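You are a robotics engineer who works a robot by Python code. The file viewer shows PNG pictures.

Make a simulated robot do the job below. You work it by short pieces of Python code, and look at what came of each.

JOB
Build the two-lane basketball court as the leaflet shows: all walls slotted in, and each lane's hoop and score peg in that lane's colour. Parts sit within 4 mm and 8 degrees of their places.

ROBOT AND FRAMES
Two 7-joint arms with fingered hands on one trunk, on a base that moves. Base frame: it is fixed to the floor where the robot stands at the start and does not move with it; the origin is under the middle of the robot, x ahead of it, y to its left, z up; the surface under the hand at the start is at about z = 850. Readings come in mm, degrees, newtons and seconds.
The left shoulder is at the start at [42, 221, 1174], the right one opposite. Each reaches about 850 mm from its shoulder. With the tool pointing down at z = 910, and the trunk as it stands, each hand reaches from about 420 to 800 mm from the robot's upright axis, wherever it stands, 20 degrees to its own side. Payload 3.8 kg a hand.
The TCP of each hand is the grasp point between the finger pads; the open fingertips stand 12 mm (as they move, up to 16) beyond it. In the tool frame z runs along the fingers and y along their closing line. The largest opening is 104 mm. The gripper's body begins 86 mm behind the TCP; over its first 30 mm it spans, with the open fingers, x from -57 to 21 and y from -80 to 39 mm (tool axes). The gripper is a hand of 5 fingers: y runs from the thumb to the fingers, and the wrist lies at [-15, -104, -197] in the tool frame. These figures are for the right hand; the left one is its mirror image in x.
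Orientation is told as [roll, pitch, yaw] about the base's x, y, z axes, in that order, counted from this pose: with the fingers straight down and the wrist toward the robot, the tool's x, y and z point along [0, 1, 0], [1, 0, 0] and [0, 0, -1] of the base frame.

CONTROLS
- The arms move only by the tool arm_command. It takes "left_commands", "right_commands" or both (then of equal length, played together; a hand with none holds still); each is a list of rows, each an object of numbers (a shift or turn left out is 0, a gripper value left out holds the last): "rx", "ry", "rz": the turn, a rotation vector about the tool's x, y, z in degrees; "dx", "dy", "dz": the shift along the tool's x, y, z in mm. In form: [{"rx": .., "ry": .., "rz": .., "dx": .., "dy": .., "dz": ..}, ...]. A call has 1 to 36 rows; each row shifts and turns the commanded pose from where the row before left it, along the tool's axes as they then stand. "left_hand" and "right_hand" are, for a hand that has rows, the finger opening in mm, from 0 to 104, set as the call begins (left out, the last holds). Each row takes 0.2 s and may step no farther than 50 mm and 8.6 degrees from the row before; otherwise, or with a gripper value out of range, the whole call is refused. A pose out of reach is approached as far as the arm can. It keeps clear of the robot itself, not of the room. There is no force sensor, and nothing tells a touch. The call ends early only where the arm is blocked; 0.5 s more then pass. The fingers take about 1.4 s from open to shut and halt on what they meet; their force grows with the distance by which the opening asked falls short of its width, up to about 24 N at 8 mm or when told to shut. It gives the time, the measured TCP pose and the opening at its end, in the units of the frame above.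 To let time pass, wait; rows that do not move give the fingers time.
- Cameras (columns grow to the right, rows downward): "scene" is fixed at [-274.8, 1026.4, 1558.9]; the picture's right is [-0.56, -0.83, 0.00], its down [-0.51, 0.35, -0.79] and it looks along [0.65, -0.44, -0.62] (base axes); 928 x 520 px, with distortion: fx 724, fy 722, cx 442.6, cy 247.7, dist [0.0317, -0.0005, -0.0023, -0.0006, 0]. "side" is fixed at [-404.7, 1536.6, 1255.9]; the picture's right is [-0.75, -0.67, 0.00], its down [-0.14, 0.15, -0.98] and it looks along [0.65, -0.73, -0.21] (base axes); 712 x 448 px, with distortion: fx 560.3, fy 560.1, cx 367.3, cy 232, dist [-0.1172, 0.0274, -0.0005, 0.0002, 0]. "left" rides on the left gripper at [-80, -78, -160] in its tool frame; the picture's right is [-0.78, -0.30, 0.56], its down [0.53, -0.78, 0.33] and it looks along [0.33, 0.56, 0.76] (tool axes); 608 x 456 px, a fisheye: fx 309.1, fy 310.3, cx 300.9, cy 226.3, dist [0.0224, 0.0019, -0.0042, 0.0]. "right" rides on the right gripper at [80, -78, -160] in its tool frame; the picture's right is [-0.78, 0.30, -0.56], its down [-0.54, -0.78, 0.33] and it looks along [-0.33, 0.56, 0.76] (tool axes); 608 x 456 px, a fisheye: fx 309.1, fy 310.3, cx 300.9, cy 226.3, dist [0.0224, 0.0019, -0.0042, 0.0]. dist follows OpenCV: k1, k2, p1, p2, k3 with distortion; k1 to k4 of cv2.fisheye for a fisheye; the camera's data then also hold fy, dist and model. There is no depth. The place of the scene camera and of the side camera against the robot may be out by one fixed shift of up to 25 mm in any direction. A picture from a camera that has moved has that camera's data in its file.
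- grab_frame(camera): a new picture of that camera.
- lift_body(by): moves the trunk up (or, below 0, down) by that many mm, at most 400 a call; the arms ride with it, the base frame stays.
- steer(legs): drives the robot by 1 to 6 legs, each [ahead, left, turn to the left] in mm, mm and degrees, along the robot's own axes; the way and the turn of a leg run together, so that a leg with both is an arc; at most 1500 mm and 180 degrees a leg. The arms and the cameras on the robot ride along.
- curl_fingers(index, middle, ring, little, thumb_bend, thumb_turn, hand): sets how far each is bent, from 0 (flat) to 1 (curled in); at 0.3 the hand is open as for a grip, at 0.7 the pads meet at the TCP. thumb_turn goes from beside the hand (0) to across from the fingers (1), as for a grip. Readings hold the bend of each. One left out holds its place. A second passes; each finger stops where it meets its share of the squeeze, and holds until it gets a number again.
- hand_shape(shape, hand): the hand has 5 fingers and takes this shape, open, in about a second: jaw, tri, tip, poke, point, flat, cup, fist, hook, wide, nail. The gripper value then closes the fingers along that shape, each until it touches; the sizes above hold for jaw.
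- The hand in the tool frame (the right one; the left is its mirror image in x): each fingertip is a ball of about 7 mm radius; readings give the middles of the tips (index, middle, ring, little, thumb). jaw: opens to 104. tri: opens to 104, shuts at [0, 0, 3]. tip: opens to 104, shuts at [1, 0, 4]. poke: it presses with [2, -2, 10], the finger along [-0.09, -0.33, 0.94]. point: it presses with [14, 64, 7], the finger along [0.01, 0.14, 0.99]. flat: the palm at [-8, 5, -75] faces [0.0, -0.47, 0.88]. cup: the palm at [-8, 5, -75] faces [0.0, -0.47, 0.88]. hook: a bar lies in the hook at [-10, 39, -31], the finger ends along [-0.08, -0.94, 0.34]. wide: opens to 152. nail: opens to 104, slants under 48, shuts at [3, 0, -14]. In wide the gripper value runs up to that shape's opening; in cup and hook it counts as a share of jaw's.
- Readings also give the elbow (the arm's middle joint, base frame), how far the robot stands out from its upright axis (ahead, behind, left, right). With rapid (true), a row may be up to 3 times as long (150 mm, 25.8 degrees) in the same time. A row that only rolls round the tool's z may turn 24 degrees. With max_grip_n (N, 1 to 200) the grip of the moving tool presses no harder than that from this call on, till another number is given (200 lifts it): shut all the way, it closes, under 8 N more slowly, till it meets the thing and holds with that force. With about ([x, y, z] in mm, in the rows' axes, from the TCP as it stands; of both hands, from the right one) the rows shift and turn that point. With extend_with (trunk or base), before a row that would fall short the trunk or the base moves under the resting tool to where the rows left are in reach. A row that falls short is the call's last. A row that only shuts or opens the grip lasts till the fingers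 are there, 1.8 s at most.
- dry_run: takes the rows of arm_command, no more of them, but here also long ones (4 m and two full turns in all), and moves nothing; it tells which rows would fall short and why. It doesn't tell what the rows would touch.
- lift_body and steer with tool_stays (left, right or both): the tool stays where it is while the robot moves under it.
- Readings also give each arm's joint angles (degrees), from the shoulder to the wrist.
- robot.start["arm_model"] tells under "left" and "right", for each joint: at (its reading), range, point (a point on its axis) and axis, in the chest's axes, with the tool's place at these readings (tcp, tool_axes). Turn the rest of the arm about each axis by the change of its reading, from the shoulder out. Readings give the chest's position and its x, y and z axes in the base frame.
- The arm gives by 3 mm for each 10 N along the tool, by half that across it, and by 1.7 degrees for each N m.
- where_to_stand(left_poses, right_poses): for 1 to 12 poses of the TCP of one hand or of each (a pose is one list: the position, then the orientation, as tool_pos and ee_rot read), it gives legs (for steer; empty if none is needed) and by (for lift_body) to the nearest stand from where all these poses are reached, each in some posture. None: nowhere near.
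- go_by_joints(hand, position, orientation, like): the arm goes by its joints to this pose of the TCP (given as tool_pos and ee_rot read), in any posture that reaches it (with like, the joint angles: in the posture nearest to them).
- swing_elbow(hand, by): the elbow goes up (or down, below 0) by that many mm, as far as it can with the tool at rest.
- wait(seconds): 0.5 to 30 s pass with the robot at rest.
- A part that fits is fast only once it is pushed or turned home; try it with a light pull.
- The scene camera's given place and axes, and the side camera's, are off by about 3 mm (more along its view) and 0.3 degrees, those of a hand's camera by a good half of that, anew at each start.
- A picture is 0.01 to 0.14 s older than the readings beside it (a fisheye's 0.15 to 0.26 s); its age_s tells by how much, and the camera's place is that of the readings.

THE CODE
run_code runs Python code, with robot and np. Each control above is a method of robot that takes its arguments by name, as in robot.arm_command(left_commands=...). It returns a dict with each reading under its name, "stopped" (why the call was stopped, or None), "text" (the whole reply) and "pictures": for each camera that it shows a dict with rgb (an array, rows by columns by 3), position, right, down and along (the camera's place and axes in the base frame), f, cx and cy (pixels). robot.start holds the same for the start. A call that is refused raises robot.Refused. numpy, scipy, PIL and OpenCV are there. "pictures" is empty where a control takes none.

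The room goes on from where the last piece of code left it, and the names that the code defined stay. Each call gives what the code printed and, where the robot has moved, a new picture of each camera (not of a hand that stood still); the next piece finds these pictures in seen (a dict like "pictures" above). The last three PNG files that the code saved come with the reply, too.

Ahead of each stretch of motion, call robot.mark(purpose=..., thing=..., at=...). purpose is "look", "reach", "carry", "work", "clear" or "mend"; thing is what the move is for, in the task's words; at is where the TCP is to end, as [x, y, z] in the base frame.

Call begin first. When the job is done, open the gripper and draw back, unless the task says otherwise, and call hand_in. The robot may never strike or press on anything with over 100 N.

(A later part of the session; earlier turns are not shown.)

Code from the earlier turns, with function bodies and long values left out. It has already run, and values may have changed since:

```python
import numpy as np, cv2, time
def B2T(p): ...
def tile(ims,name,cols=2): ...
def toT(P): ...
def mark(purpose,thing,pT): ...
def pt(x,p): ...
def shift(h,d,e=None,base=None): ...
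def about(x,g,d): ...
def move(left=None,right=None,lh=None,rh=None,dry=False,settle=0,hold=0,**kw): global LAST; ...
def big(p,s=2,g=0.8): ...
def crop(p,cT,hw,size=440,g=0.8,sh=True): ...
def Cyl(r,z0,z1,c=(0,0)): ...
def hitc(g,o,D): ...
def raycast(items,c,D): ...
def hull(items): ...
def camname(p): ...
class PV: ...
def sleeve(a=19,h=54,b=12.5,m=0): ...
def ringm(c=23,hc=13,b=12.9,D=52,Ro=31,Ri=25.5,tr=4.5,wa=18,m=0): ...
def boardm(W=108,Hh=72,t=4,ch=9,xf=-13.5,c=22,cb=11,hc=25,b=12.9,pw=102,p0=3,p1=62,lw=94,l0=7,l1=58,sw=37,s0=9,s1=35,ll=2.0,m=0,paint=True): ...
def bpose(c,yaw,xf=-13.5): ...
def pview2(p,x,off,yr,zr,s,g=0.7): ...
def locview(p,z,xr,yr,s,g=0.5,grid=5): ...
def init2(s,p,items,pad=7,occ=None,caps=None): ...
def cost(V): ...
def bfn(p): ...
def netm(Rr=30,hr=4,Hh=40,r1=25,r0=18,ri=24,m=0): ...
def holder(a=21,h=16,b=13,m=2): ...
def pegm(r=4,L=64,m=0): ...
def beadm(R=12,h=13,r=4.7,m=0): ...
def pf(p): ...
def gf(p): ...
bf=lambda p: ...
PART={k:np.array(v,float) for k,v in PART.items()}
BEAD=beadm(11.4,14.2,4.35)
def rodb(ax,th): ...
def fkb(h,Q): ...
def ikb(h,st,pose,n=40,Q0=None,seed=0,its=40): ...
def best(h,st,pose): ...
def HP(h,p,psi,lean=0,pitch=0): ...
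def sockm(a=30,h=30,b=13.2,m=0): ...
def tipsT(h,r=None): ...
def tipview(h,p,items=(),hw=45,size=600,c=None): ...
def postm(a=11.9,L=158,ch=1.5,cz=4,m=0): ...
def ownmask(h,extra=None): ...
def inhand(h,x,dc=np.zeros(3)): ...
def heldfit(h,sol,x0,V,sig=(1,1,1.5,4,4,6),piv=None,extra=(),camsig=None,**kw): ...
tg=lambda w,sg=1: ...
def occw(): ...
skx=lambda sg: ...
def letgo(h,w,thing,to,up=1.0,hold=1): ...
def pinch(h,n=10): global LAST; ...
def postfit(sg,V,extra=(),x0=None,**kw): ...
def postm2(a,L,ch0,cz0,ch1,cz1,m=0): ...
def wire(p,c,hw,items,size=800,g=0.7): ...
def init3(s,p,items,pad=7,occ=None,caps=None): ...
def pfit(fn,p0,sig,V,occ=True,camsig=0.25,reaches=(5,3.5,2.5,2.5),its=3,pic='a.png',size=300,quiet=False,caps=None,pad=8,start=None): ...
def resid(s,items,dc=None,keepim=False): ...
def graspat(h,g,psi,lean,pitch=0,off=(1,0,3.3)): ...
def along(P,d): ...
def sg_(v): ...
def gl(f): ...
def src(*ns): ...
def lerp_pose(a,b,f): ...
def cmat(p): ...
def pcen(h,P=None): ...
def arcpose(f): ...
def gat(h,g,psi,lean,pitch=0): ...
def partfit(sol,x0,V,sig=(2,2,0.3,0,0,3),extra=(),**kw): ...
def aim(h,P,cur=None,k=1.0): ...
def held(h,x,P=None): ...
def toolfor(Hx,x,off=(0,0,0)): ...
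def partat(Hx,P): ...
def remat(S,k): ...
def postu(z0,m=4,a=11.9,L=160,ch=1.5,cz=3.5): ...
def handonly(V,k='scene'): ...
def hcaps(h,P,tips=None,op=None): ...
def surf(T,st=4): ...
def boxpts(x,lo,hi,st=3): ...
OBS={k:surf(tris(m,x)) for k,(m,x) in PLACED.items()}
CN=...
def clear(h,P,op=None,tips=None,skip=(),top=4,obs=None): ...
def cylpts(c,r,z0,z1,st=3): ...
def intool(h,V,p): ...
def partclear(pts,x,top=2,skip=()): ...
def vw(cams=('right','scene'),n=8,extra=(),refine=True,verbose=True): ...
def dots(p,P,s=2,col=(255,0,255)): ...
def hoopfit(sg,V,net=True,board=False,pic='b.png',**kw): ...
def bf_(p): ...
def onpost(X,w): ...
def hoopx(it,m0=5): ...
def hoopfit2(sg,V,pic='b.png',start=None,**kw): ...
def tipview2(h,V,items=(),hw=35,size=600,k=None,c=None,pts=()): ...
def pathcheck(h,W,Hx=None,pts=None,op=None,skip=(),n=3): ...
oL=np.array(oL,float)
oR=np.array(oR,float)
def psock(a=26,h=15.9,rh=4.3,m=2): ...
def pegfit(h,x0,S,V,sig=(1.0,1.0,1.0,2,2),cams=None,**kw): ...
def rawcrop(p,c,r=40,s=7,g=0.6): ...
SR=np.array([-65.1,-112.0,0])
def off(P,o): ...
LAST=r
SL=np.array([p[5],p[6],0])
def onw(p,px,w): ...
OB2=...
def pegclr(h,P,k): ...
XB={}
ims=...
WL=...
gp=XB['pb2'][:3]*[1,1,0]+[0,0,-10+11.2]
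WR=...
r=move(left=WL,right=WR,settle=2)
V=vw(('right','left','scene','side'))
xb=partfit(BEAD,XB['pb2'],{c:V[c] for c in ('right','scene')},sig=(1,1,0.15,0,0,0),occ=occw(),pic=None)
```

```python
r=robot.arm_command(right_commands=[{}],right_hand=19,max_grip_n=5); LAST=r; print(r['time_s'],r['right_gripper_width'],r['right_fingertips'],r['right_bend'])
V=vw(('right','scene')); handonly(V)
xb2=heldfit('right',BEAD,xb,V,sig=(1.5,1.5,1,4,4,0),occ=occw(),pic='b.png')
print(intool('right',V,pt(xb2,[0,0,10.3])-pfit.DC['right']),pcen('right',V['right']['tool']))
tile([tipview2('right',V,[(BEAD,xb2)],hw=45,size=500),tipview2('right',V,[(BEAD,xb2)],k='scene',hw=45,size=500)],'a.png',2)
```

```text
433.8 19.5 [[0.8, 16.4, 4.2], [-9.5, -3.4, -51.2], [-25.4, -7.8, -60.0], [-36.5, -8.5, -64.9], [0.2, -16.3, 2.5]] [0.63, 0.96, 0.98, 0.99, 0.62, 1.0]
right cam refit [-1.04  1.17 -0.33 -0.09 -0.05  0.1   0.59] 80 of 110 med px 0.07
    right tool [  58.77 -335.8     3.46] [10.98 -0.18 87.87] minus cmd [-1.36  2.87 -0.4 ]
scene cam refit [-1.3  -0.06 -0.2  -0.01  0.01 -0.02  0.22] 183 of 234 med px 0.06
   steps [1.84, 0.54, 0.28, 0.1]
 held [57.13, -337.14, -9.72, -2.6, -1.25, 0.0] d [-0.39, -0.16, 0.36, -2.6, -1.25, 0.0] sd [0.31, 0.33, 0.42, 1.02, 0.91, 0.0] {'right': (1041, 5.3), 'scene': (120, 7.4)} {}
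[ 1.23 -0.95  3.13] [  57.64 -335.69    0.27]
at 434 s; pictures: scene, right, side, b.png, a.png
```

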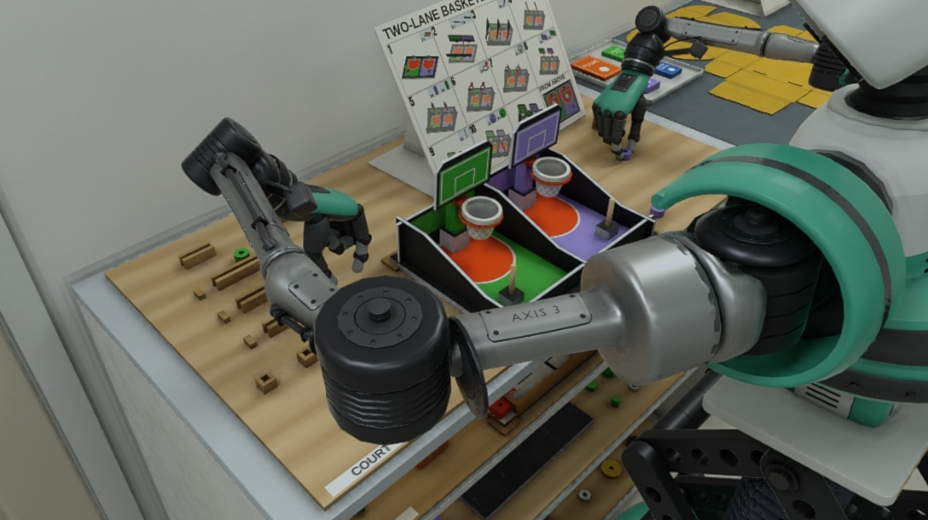

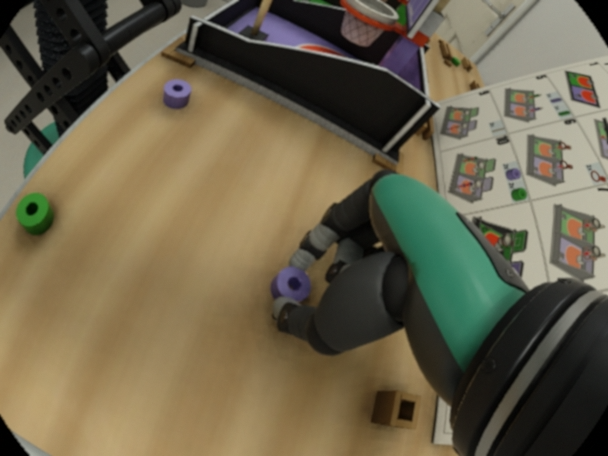

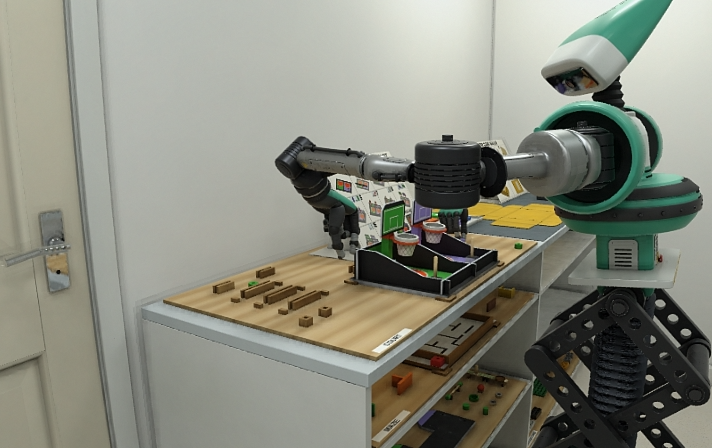

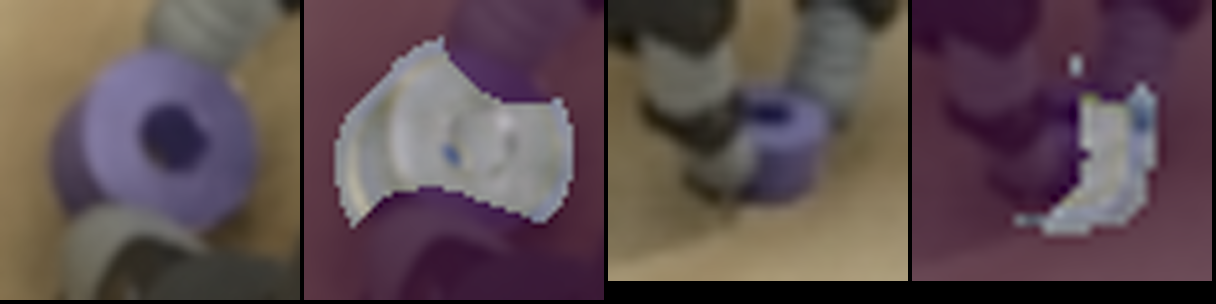

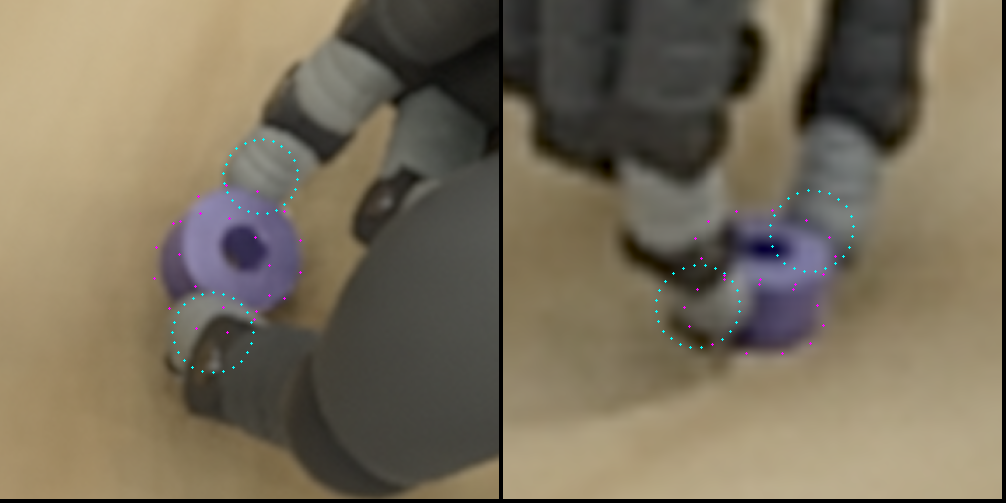

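```python
mark('carry','first purple bead',[SR[0],SR[1],85])
Vp=V
r=move(right=[(shift('right',[0,0,8]),4),(shift('right',[-4,3,32]),12)],settle=2); print(r['right_fingertips'])
V=vw(('right','scene')); handonly(V)
x0=partat(held('right',xb2,Vp['right']['tool']),V['right']['tool'])
xb3=heldfit('right',BEAD,x0,V,sig=(1,1,1,4,4,0),occ=occw(),pic='b.png')
print(intool('right',V,pt(xb3,[0,0,10.3])-pfit.DC['right']))
a=rawcrop(Vp['right'],(292,285),r=35,s=6); b=rawcrop(V['right'],(292,285),r=35,s=6)
tile([a,b,np.clip(128+3*(b.astype(float)-a),0,255)],'a.png',3)
```

```text
8 rows t 435.9 stopped None chest [-68.2, 359.2, 1182.1] base [-65.7, 360.7, 10.0]
  right T [  54.5 -334.8   35.5] [11.2 -0.1 87.7] off cmd [-1.6  0.8 -0.3] [ 0.2  0.2 -0.2] open 19.6 q [69, 58, -62, 69, 114, -92, -76]
  elbows [[-228.0, -457.0, 239.0]]
[[-0.1, 16.8, 3.8], [-8.4, -2.7, -49.9], [-24.7, -6.8, -56.2], [-35.8, -7.9, -62.8], [-0.1, -18.4, 2.8]]
right cam refit [-0.47  0.4  -0.    0.01 -0.13 -0.04  0.61] 117 of 147 med px 0.09
    right tool [  53.25 -333.7    35.28] [10.95 -0.16 87.64] minus cmd [-2.88  1.96 -0.58]
scene cam refit [-1.28 -0.09 -0.2  -0.01  0.01 -0.01  0.22] 185 of 234 med px 0.06
   steps [1.2, 0.65, 0.71, 0.1]
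 held [51.97, -334.95, 21.8, -1.54, -2.04, -0.26] d [0.24, -0.09, -0.27, 1.08, -0.76, 0.0] sd [0.32, 0.32, 0.41, 0.71, 0.83, 0.0] {'right': (1199, 5.1), 'scene': (160, 7.0)} {}
[ 0.94 -1.07  3.46]
at 436 s; pictures: scene, right, side, b.png, a.png
```

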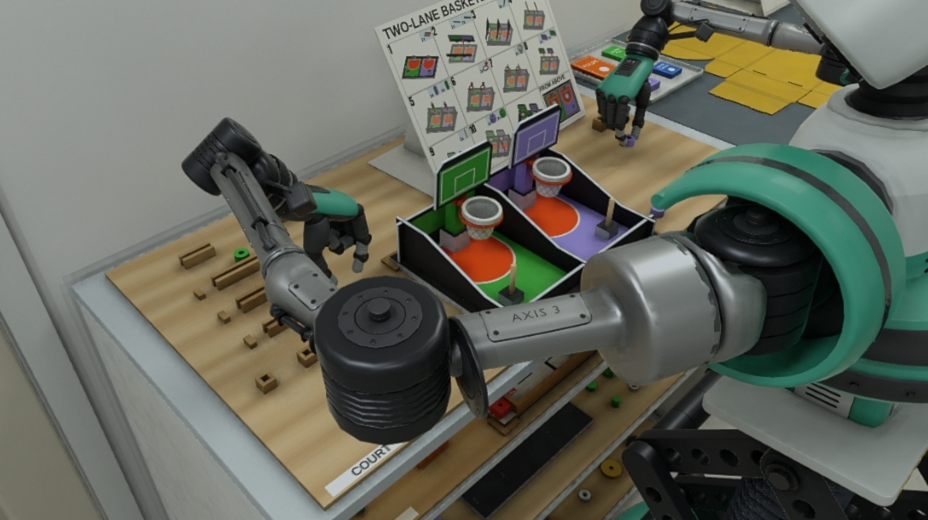

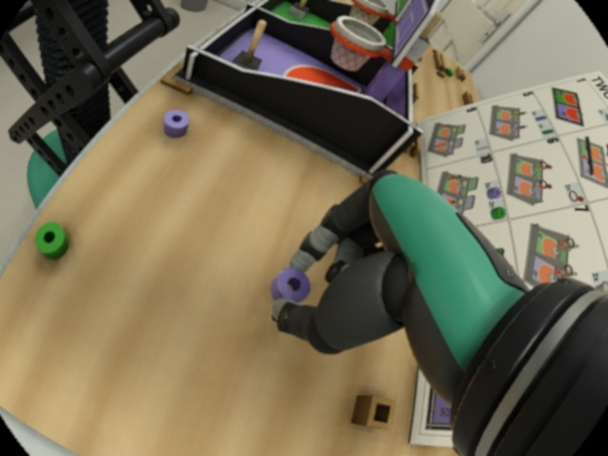

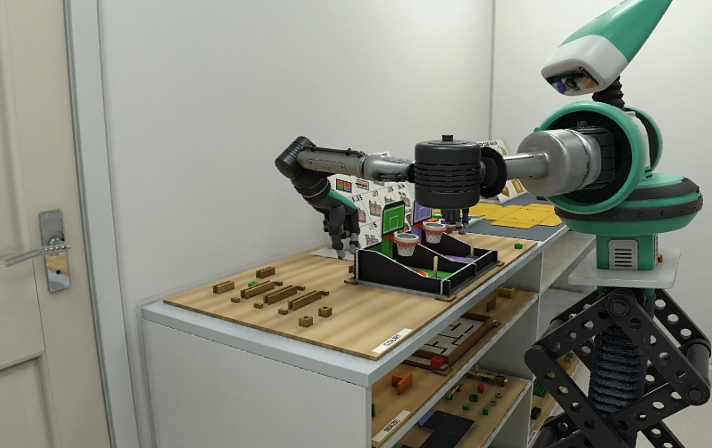

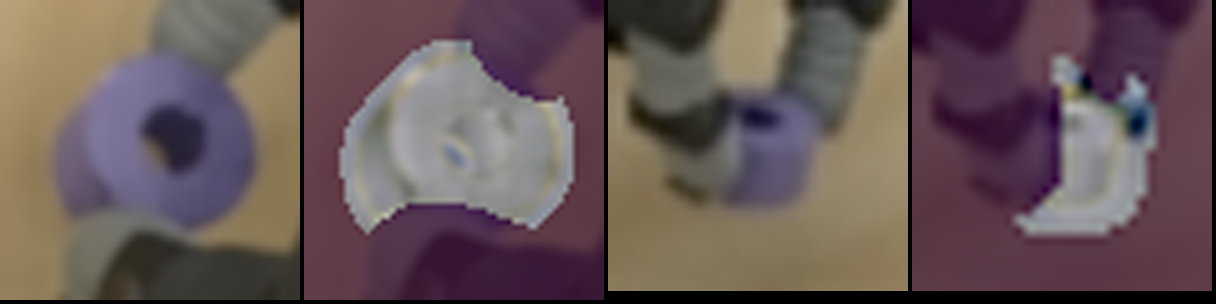

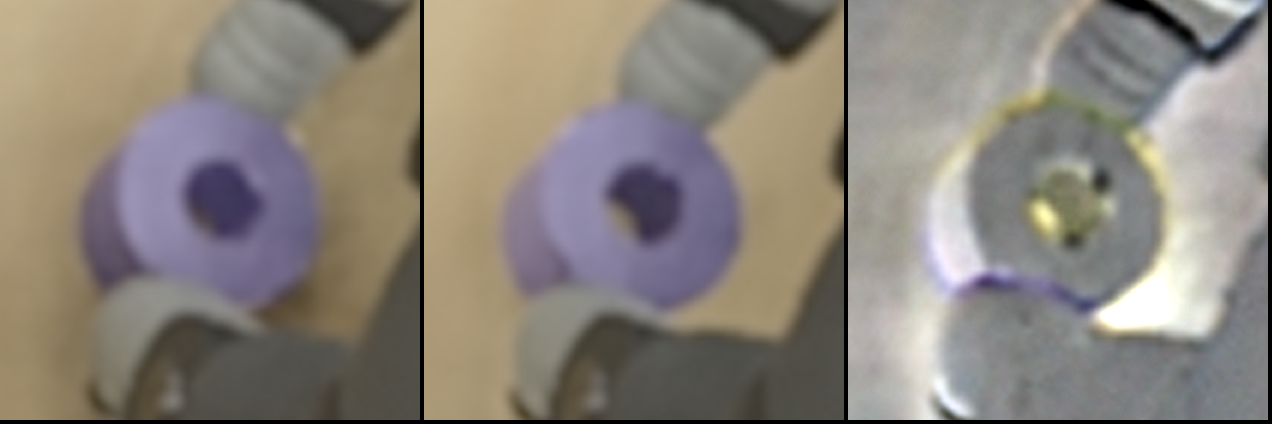

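```python
PEG2=[(Cyl(3.9,0.7,66.3),None,0,0),(Cyl(3.2,0,67),None,0,0)]
def pegpose(S,V,cams,x0=None,extra=(),pic=None):
    # the peg pivots in its socket about 8 mm above its foot
    fn=lambda p:[(PEG2,about(np.array([S[0]+p[3],S[1]+p[4],p[2],0,0,0.]),[S[0]+p[3],S[1]+p[4],8],[0,0,0,p[0],p[1],0])),(psock(26,15.9,4.33),np.array([S[0]+p[3],S[1]+p[4],-0.43,0,0,0.]))]+list(extra)
    p=pfit(fn,[0,0,0,0,0],[1.5,1.5,0.5,0.4,0.4],{k:V[k] for k in cams},occ=occw(),camsig=0.5,quiet=True,pic=pic,size=240)
    x=fn(p)[0][1]; print(' peg',np.round(x,2).tolist(),'top',np.round(pt(x,[0,0,67]),2),'sd',np.round(pfit.sd,2).tolist(),{k:np.round(v,1).tolist() for k,v in pfit.DC.items()}); return x
V=vw(('right','left','scene','side')); handonly(V)
xR=pegpose(SR,V,('right','left','scene'),pic='a.png'); xL=pegpose(SL,V,('right','left','scene'),pic='b.png')
xb3[3:5]*=0.6
Hb=held('right',xb3,V['right']['tool']); BEADP=np.r_[cylpts([0,0],11.4,0,14.2,2)]
tR=pt(xR,[0,0,67])
W=[(toolfor(Hb,[-35,-235,74,0,0,20],oR),36,45),(toolfor(Hb,[tR[0]-2,tR[1]-14,84,0,0,32],oR),32,10),(toolfor(Hb,[tR[0],tR[1],74,0,0,32],oR+[0.5,0,0]),9)]
print(np.round(toT(W[-1][0])[1],1))
pathcheck('right',W,Hb,BEADP,op=20,skip=('pb2','sock'))
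```

```text
right cam refit [-0.42  0.35  0.04  0.   -0.13 -0.03  0.61] 117 of 147 med px 0.08
    right tool [  53.29 -333.75   35.33] [10.95 -0.16 87.65] minus cmd [-2.84  1.91 -0.53]
left cam refit [-1.74  3.18  0.77  0.17  0.05 -0.07  0.29] 202 of 242 med px 0.08
    left tool [ 35.98 315.33 107.75] [ -7.83   0.23 -88.14] minus cmd [-1.89  5.3  -2.78]
scene cam refit [-1.26 -0.09 -0.2  -0.01  0.01 -0.01  0.23] 185 of 234 med px 0.06
   steps [1.41, 0.35, 0.4, 0.25, 0.18]
 peg [-65.28, -111.91, -0.11, 0.89, 0.16, 0.0] top [ -65.09 -112.95   66.88] sd [0.45, 0.19, 0.26, 0.25, 0.3] {'right': [0.1, 0.3, 0.3], 'left': [0.1, -0.2, 0.4], 'scene': [0.0, -0.0, 0.1]}
   steps [0.61, 0.63, 0.19, 0.06]
 peg [-65.21, 111.96, -0.71, -0.06, -0.37, 0.0] top [-65.65 112.03  66.29] sd [0.36, 0.18, 0.31, 0.25, 0.29] {'right': [0.2, 0.2, 0.4], 'left': [0.1, -0.2, 0.2], 'scene': [0.0, 0.0, 0.1]}
[ 12.2  -1.  119.9]
11 rows; hand (12.0, 'pegR', 'th2', 10, [-64.0, -111.0, 88.0]) part (9.5, 'pegR', 10, [-64.0, -112.0, 88.0]) 
 every row is in reach
right fingertips at the last pose, as now bent (base frame): [[301.0, 323.0, 953.0], [328.0, 320.0, 1003.0], [345.0, 329.0, 1007.0], [354.0, 336.0, 1010.0], [322.0, 297.0, 953.0]]
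at 436 s; pictures: scene, side, a.png, b.png
```

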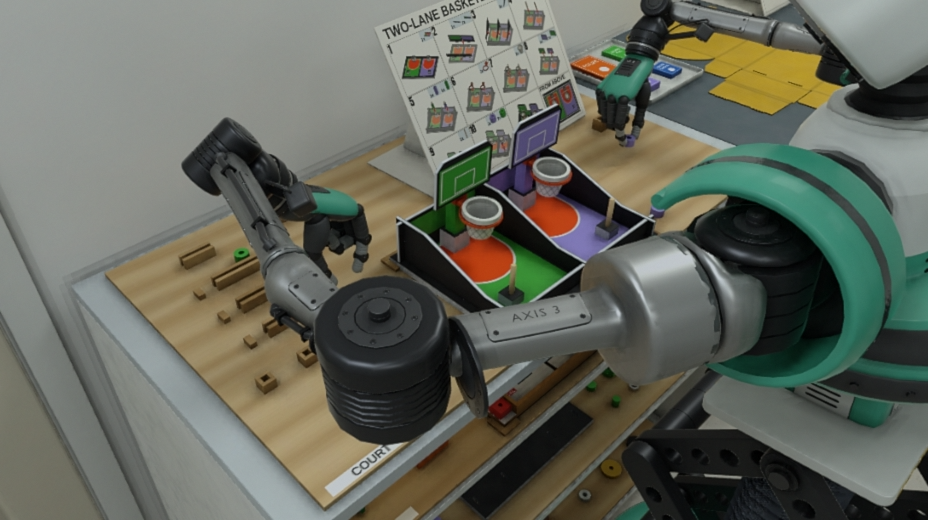

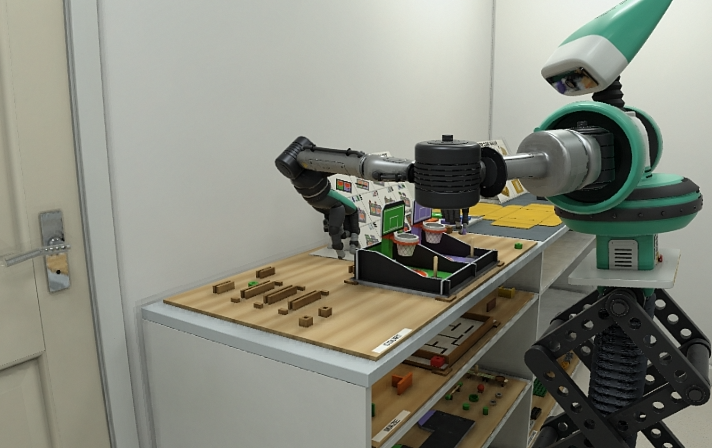

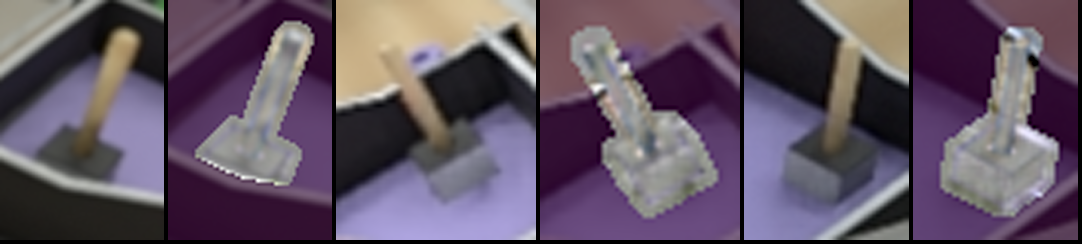

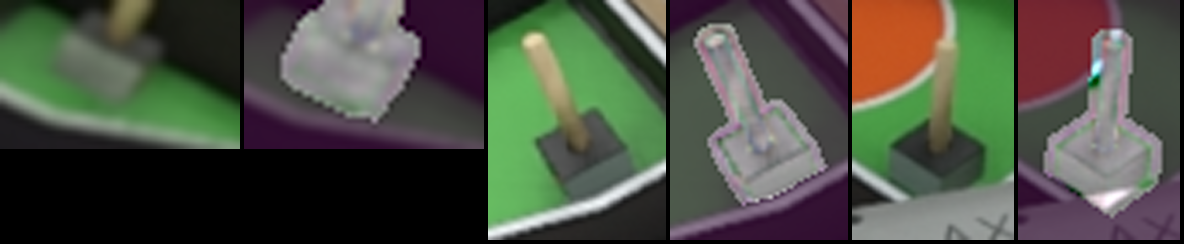

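```python
mark('carry','first purple bead',B2T(W[-1][0][0]))
r=move(right=W,settle=3); print(r['right_fingertips'])
V=vw(('right','left','scene','side')); handonly(V)
def beadfit(h,x0,xp,V,cams,sig=(1,1,0.7,2.5,2.5),extra=(),pic='a.png',psig=0.5,size=260):
    g=pt(x0,[0,0,10.3]); x0=np.array(x0,float); xp=np.array(xp,float); piv=pt(xp,[0,0,8])
    def fn(p):
        return [(BEAD,about(x0,g,np.r_[p[:5],0])),(remat(PEG2,4),about(xp,piv,[p[7],p[8],0,p[5],p[6],0])),(psock(26,15.9,4.33),np.array([piv[0]+p[7],piv[1]+p[8],-0.43,0,0,0.]))]+list(extra)
    p=pfit(fn,np.zeros(9),list(sig)+[psig,psig,0.3,0.3],{k:V[k] for k in cams},occ=occw(),camsig=0.5,quiet=True,pic=pic,size=size)
    xb,xq=fn(p)[0][1],fn(p)[1][1]; t=pt(xq,[0,0,67])
    print(' bead',np.round(xb,2).tolist(),'peg top',np.round(t,2).tolist(),'\n bead bottom - peg top',np.round(xb[:3]-t,2),'sd',np.round(pfit.sd,2).tolist(),{k:(int(v.use.sum()),round(float(np.median(np.linalg.norm((v.syn-v.im)[v.use],axis=1))),1)) for k,v in pfit.PVs.items()},{k:np.round(v,1).tolist() for k,v in pfit.DC.items()})
    return xb,xq
x0=partat(Hb,V['right']['tool']); print(np.round(x0,2))
xb,xq=beadfit('right',x0,xR,V,('right','left','scene','side'))
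```

```text
14 rows t 438.8 stopped None chest [-69.5, 359.1, 1182.9] base [-65.7, 360.7, 10.0]
  right T [ -63.9 -112.5   88. ] [ 12.2  -1.  119.6] off cmd [-1.3  1.   0.8] [-0.   0.  -0.3] open 17.7 q [72, 46, -65, 103, 114, -93, -60]
  elbows [[-186.0, -415.0, 227.0]]
[[-0.1, 16.8, 3.8], [-8.2, -3.6, -49.0], [-23.9, -7.2, -55.8], [-35.8, -7.9, -62.8], [-0.1, -18.4, 2.8]]
right cam refit [-1.49  0.5   0.68  0.03  0.   -0.05  0.22] 76 of 113 med px 0.06
    right tool [ -63.97 -111.07   87.1 ] [ 12.11  -1.09 119.63] minus cmd [-1.3   2.39 -0.12]
left cam refit [-1.84  3.43  0.73  0.16  0.04 -0.08  0.29] 202 of 242 med px 0.09
    left tool [ 35.95 315.55 107.73] [ -7.83   0.22 -88.14] minus cmd [-1.92  5.52 -2.8 ]
scene cam refit [-1.28 -0.08 -0.21 -0.01  0.01 -0.02  0.23] 185 of 234 med px 0.07
[ -64.79 -112.74   73.58    0.05   -0.1    31.73]
   steps [0.78, 0.74, 0.24, 0.05]
 bead [-65.0, -111.65, 72.82, 2.89, -0.4, 31.69] peg top [-65.0, -112.81, 66.89] 
 bead bottom - peg top [0.   1.15 5.93] sd [0.22, 0.3, 0.28, 0.68, 0.89, 0.37, 0.21, 0.2, 0.23] {'right': (2215, 3.6), 'left': (751, 8.6), 'scene': (830, 7.2), 'side': (282, 13.3)} {'right': [0.0, 0.3, -0.3], 'left': [0.2, -0.2, 0.4], 'scene': [0.1, 0.1, 0.1], 'side': [-0.7, -0.3, 0.2]}
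at 439 s; pictures: scene, right, side, a.png
```

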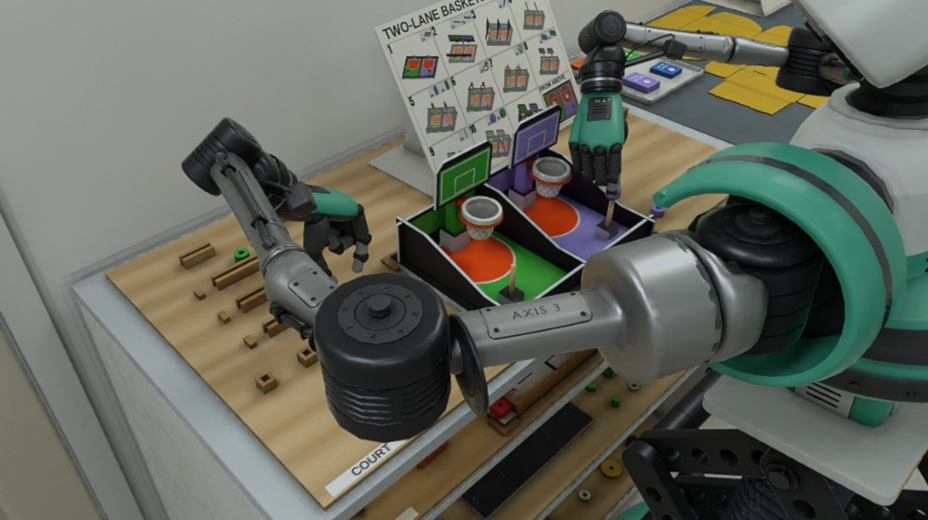

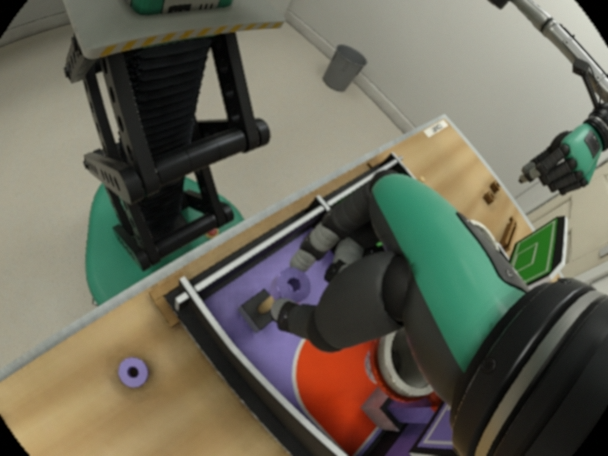

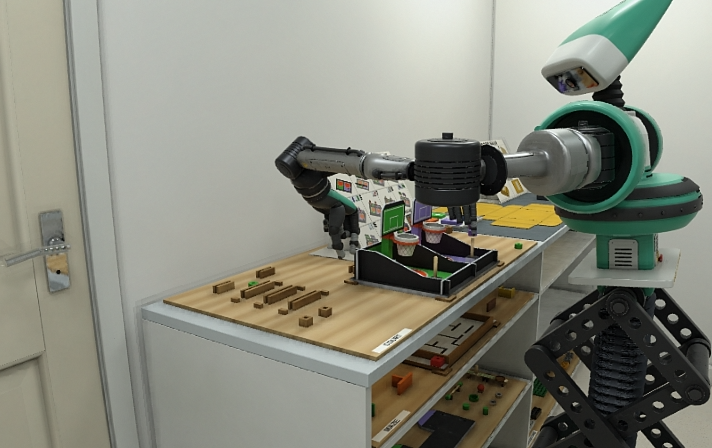

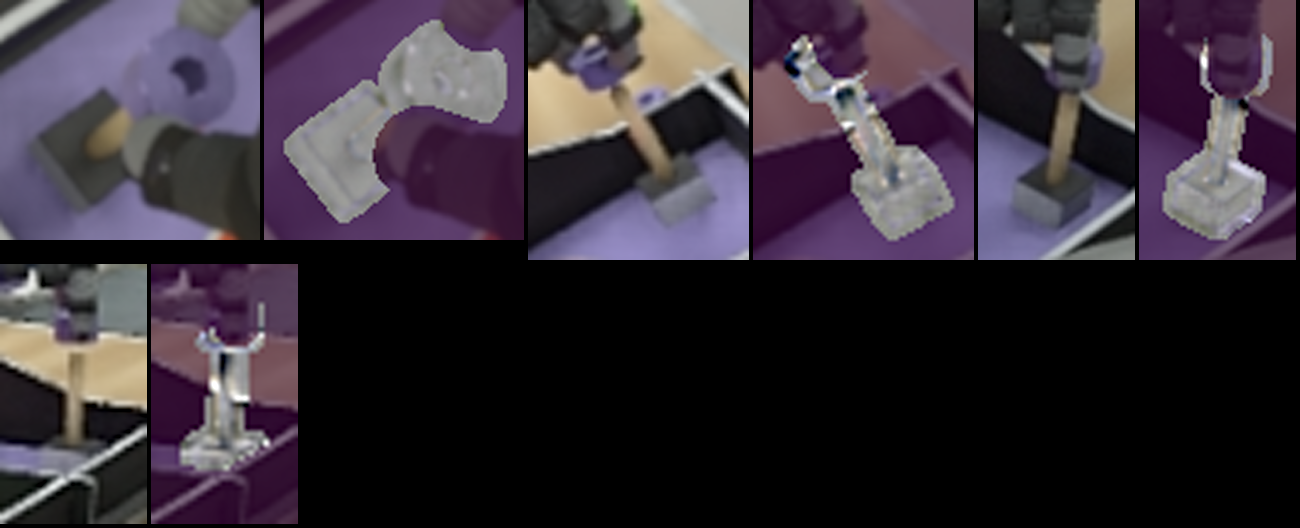

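```python
print(intool('right',V,pt(xb,[0,0,10.3])-pfit.DC['right']),intool('right',V,pt(xb,[0,0,10.3])))
xbm=xb.copy(); xbm[:3]=0.65*xb[:3]+0.35*x0[:3]; xbm[3:5]=[1.8,0.4]
Hb=held('right',xbm,V['right']['tool']); xR=xq; tR=pt(xR,[0,0,67])
P=toolfor(Hb,[tR[0],tR[1],tR[2]+1.6,0.5,0,32]); print(np.round(toT(P)[1],1))
r=move(right=[(aim('right',P,V['right']['tool']),2.5)],settle=3)
V=vw(('right','left','scene','side')); handonly(V)
x0=partat(Hb,V['right']['tool']); print(np.round(x0,2),np.round(x0[:3]-tR,2))
xb,xq=beadfit('right',x0,xR,V,('right','left','scene','side'),sig=(0.7,0.7,0.5,1.2,1.2),psig=0.25)
tile([crop(V[k],[-65,-112.5,68],24,size=400,g=0.7) for k in ('right','left','scene','side')],'b.png',4)
```

```text
[ 0.59 -0.79  3.92] [ 0.38 -0.59  4.15]
[ 11.7   0.2 120. ]
5 rows t 439.9 stopped None chest [-69.5, 359.2, 1182.9] base [-65.7, 360.7, 10.0]
  right T [ -63.5 -113.5   81.8] [ 11.8   0.2 120.2] off cmd [-0.5  0.5 -0.8] [ 0. -0. -0.] open 17.7 q [72, 46, -66, 104, 113, -93, -60]
  elbows [[-187.0, -415.0, 228.0]]
right cam refit [-0.91 -0.03  1.46  0.03  0.07 -0.09  0.2 ] 77 of 109 med px 0.05
    right tool [ -63.9  -111.49   82.54] [ 11.81   0.21 120.23] minus cmd [-0.9   2.52 -0.08]
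left cam refit [-1.84  3.29  0.76  0.18  0.04 -0.07  0.3 ] 199 of 242 med px 0.08
    left tool [ 35.94 315.45 107.75] [ -7.82   0.23 -88.13] minus cmd [-1.93  5.42 -2.77]
scene cam refit [-1.32 -0.04 -0.16 -0.01  0.01 -0.01  0.23] 184 of 234 med px 0.06
[ -64.63 -112.7    68.53    0.5     0.15   32.28] [0.38 0.11 1.65]
   steps [0.54, 0.67, 0.13, 0.03]
 bead [-64.76, -112.26, 68.24, 1.37, -0.06, 32.27] peg top [-64.93, -112.88, 66.89] 
 bead bottom - peg top [0.17 0.62 1.36] sd [0.22, 0.28, 0.28, 0.6, 0.76, 0.23, 0.17, 0.2, 0.22] {'right': (2183, 3.7), 'left': (707, 8.8), 'scene': (797, 6.6), 'side': (269, 14.2)} {'right': [0.1, 0.4, -0.3], 'left': [0.2, -0.2, 0.4], 'scene': [0.2, 0.1, 0.1], 'side': [-0.7, -0.2, -0.0]}
at 440 s; pictures: scene, right, side, a.png, b.png
```

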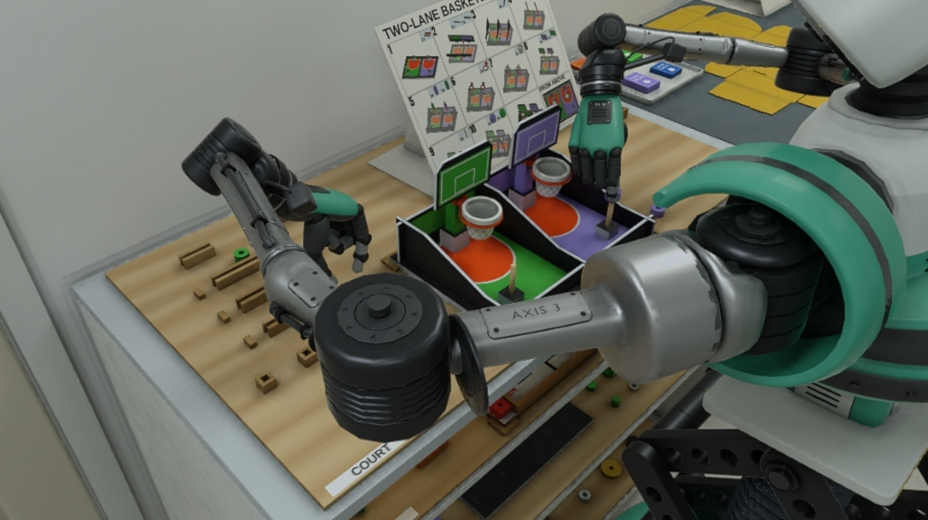

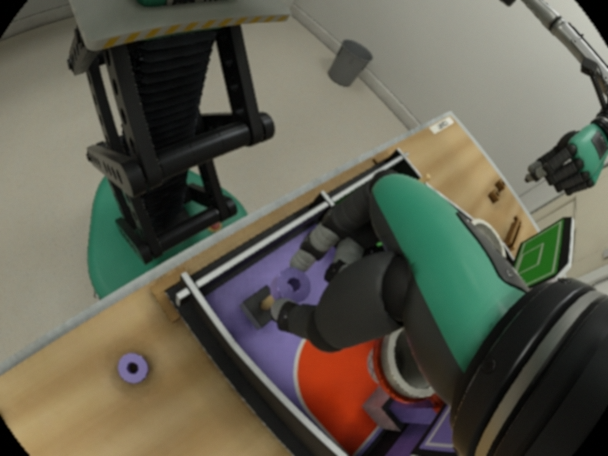

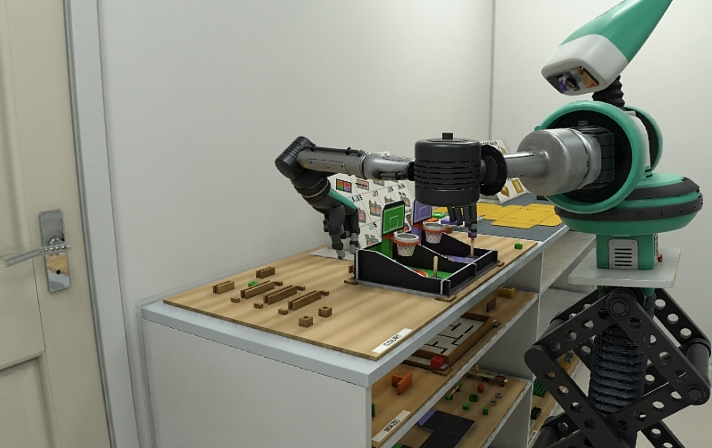

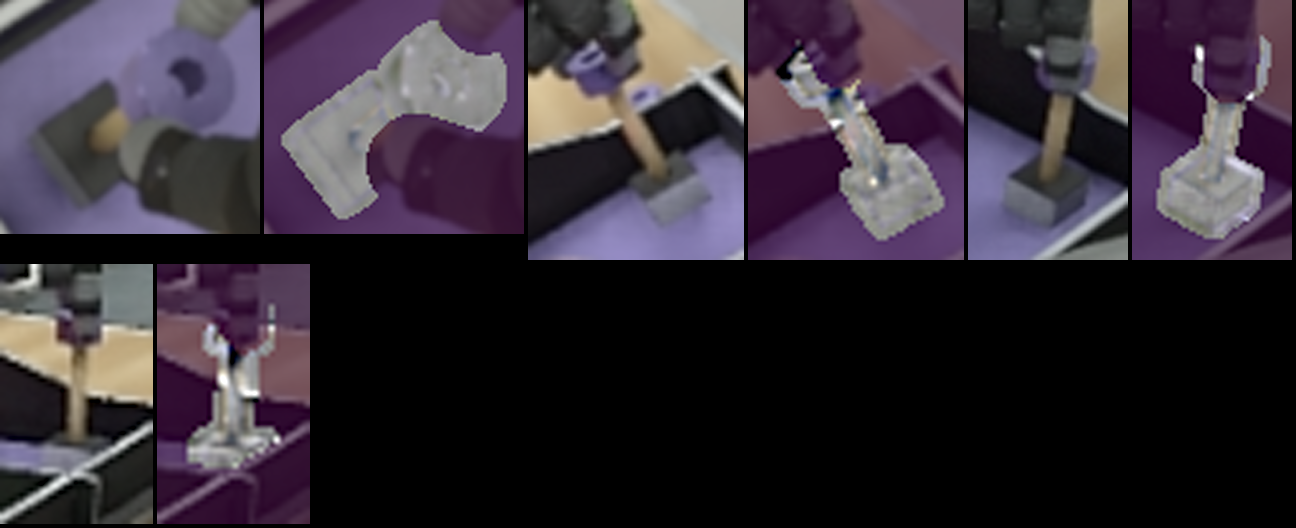

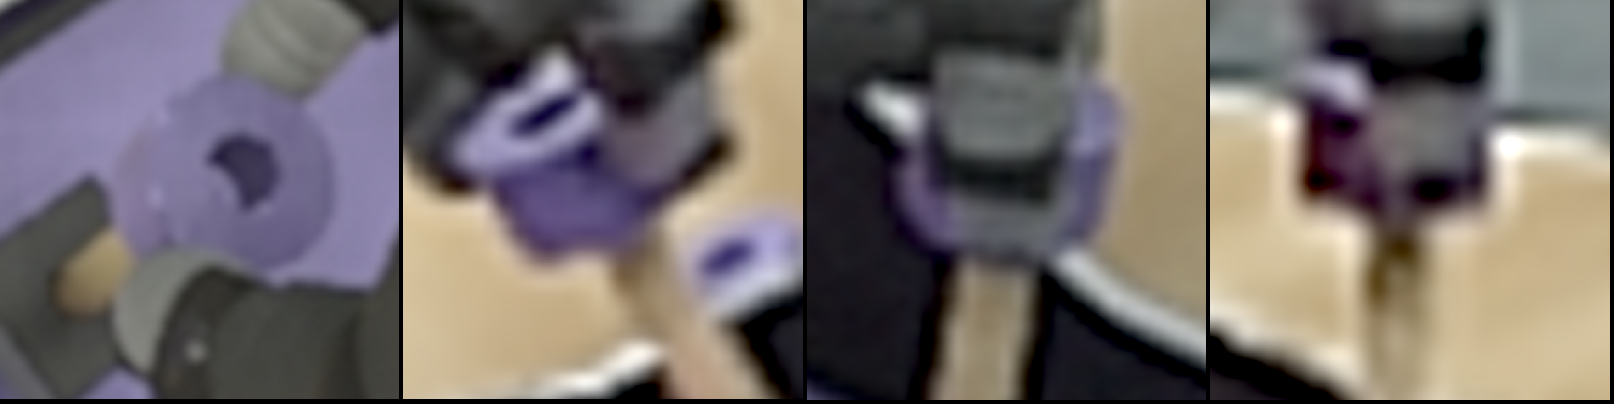

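```python
Hb=held('right',xb,V['right']['tool']); Vp=V
mark('work','first purple bead',B2T(shift('right',[0,0,-52.5])[0]))
r=move(right=[(shift('right',[-0.25,-0.35,-0.8]),1.0),(shift('right',[-0.25,-0.35,-6.5]),2.0)],settle=2); print(r['right_fingertips'])
V=vw(('right','left','scene','side')); handonly(V)
x0=partat(Hb,V['right']['tool']); print(np.round(x0,2),np.round(x0[:3]-tR,2))
a=rawcrop(Vp['right'],(285,290),r=35,s=6); b=rawcrop(V['right'],(285,290),r=35,s=6)
tile([a,b,np.clip(128+3*(b.astype(float)-a),0,255)]+[crop(V[k],[-65,-112.5,64],24,size=420,g=0.7) for k in ('left','scene','side')],'a.png',3)
```

```text
7 rows t 441.4 stopped None chest [-69.5, 359.2, 1182.9] base [-65.7, 360.7, 10.0]
  right T [ -64.6 -113.4   75.1] [ 11.8   0.1 120.2] off cmd [-1.4  1.  -1. ] [ 0.  -0.1 -0. ] open 17.7 q [71, 46, -66, 104, 112, -93, -60]
  elbows [[-189.0, -416.0, 226.0]]
[[-0.1, 16.8, 3.8], [-8.2, -3.6, -49.0], [-23.9, -7.2, -55.8], [-35.8, -7.9, -62.8], [-0.1, -18.4, 2.8]]
right cam refit [-1.02  0.4   0.27  0.02  0.05 -0.04  0.2 ] 71 of 97 med px 0.05
    right tool [ -64.16 -112.6    76.27] [ 11.82   0.19 120.17] minus cmd [-0.92  1.76  0.15]
left cam refit [-1.87  3.15  0.71  0.17  0.04 -0.07  0.29] 202 of 242 med px 0.07
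    left tool [ 35.89 315.38 107.72] [ -7.83   0.22 -88.13] minus cmd [-1.98  5.36 -2.81]
scene cam refit [-1.35  0.02 -0.14 -0.01  0.01 -0.02  0.23] 186 of 234 med px 0.07
[ -65.03 -113.37   61.97    1.38   -0.06   32.22] [-0.02 -0.56 -4.91]
at 441 s; pictures: scene, right, side, a.png
```

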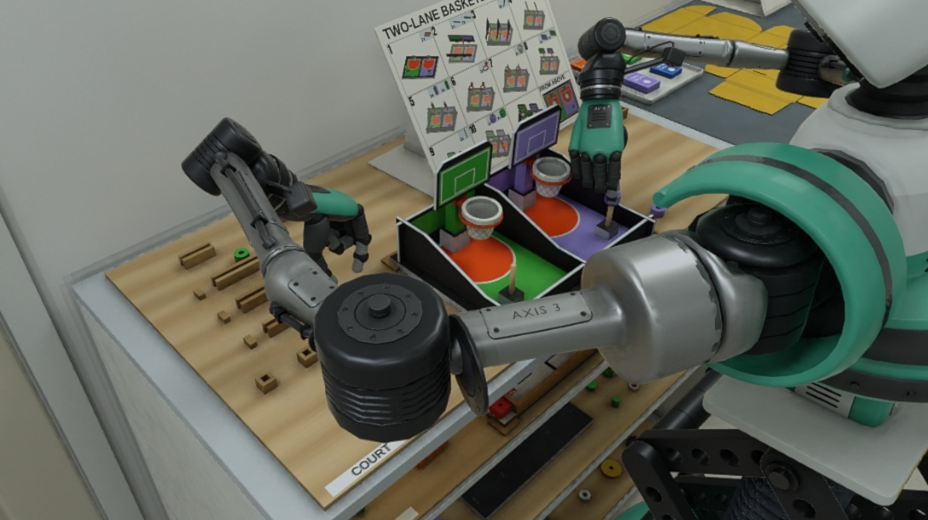

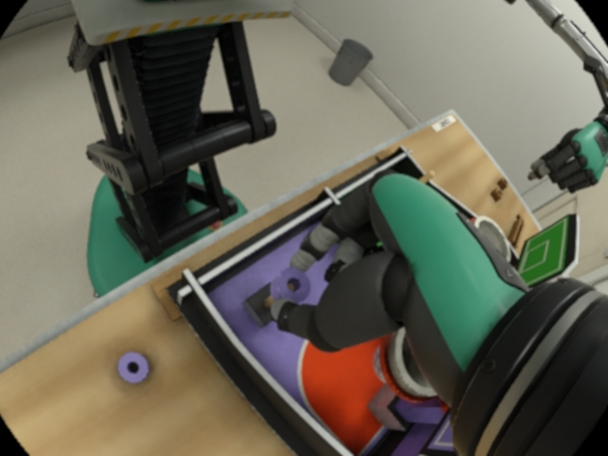

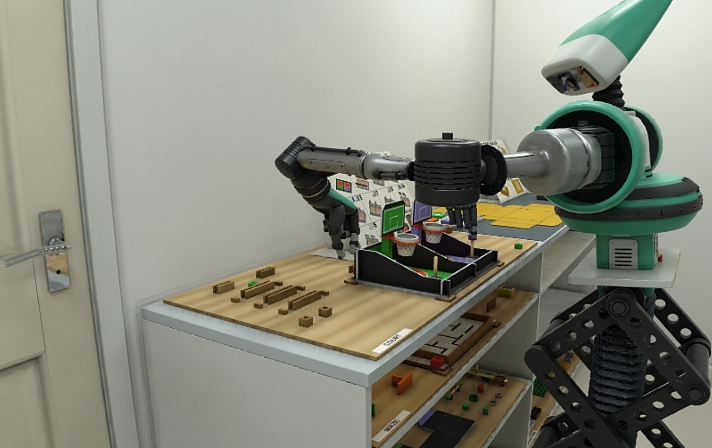

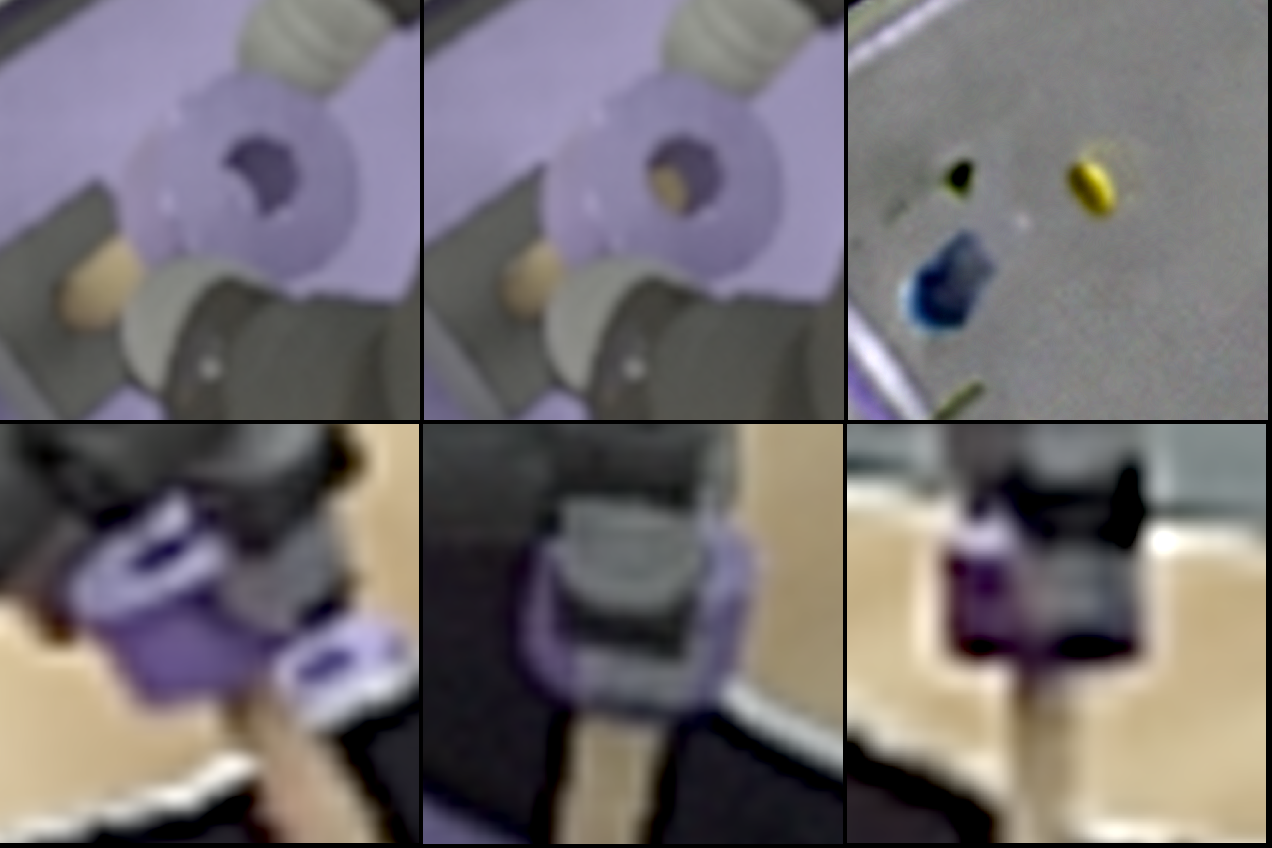

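```python
Pf=shift('right',[-0.1,1.1,-46.3],base=V['right']['tool']); print(clear('right',Pf,op=30,obs=OB2),pegclr('right',Pf,'pegR'))
Vp=V
r=move(right=[(shift('right',[-0.1,0.9,-37]),7)],settle=2); print(r['right_fingertips'])
V=vw(('right','left','scene','side')); handonly(V)
x0=partat(Hb,V['right']['tool']); print(np.round(x0,2))
tile([rawcrop(V['right'],(310,290),r=70,s=4),crop(V['scene'],[-45,-105,70],75,size=560,g=0.7),crop(V['left'],[-45,-105,70],75,size=560,g=0.7),crop(V['side'],[-45,-105,70],75,size=560,g=0.7)],'a.png',2)
```

```text
[(7.9, 'ringR', 'palm2'), (8.7, 'netR', 'palm2'), (10.4, 'brdR', 'wrist'), (10.6, 'sw3', 'th2')] 2.0784333677992866
9 rows t 443.3 stopped None chest [-66.5, 359.2, 1178.4] base [-65.7, 360.7, 10.0]
  right T [ -64.  -112.4   39.6] [ 11.8   0.1 120.2] off cmd [-0.7  1.   0.5] [ 0.  -0.1 -0. ] open 17.7 q [69, 47, -69, 103, 110, -89, -63]
  elbows [[-189.0, -415.0, 213.0]]
[[-0.1, 16.8, 3.8], [-8.2, -3.6, -49.0], [-23.9, -7.2, -55.8], [-35.8, -7.9, -62.8], [-0.1, -18.4, 2.8]]
right cam refit [-1.54  2.41 -0.09 -0.1  -0.09 -0.09  0.22] 69 of 84 med px 0.07
    right tool [ -64.95 -111.11   39.55] [ 11.87   0.35 120.17] minus cmd [-1.6   2.35  0.43]
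left cam refit [-1.9   3.44  0.68  0.16  0.02 -0.07  0.3 ] 200 of 242 med px 0.08
    left tool [ 35.92 315.54 107.71] [ -7.81   0.21 -88.14] minus cmd [-1.95  5.51 -2.81]
scene cam refit [-1.4   0.06 -0.04 -0.02  0.01 -0.01  0.23] 161 of 214 med px 0.06
[ -65.8  -111.91   25.25    1.23    0.01   32.21]
at 443 s; pictures: scene, right, side, a.png
```

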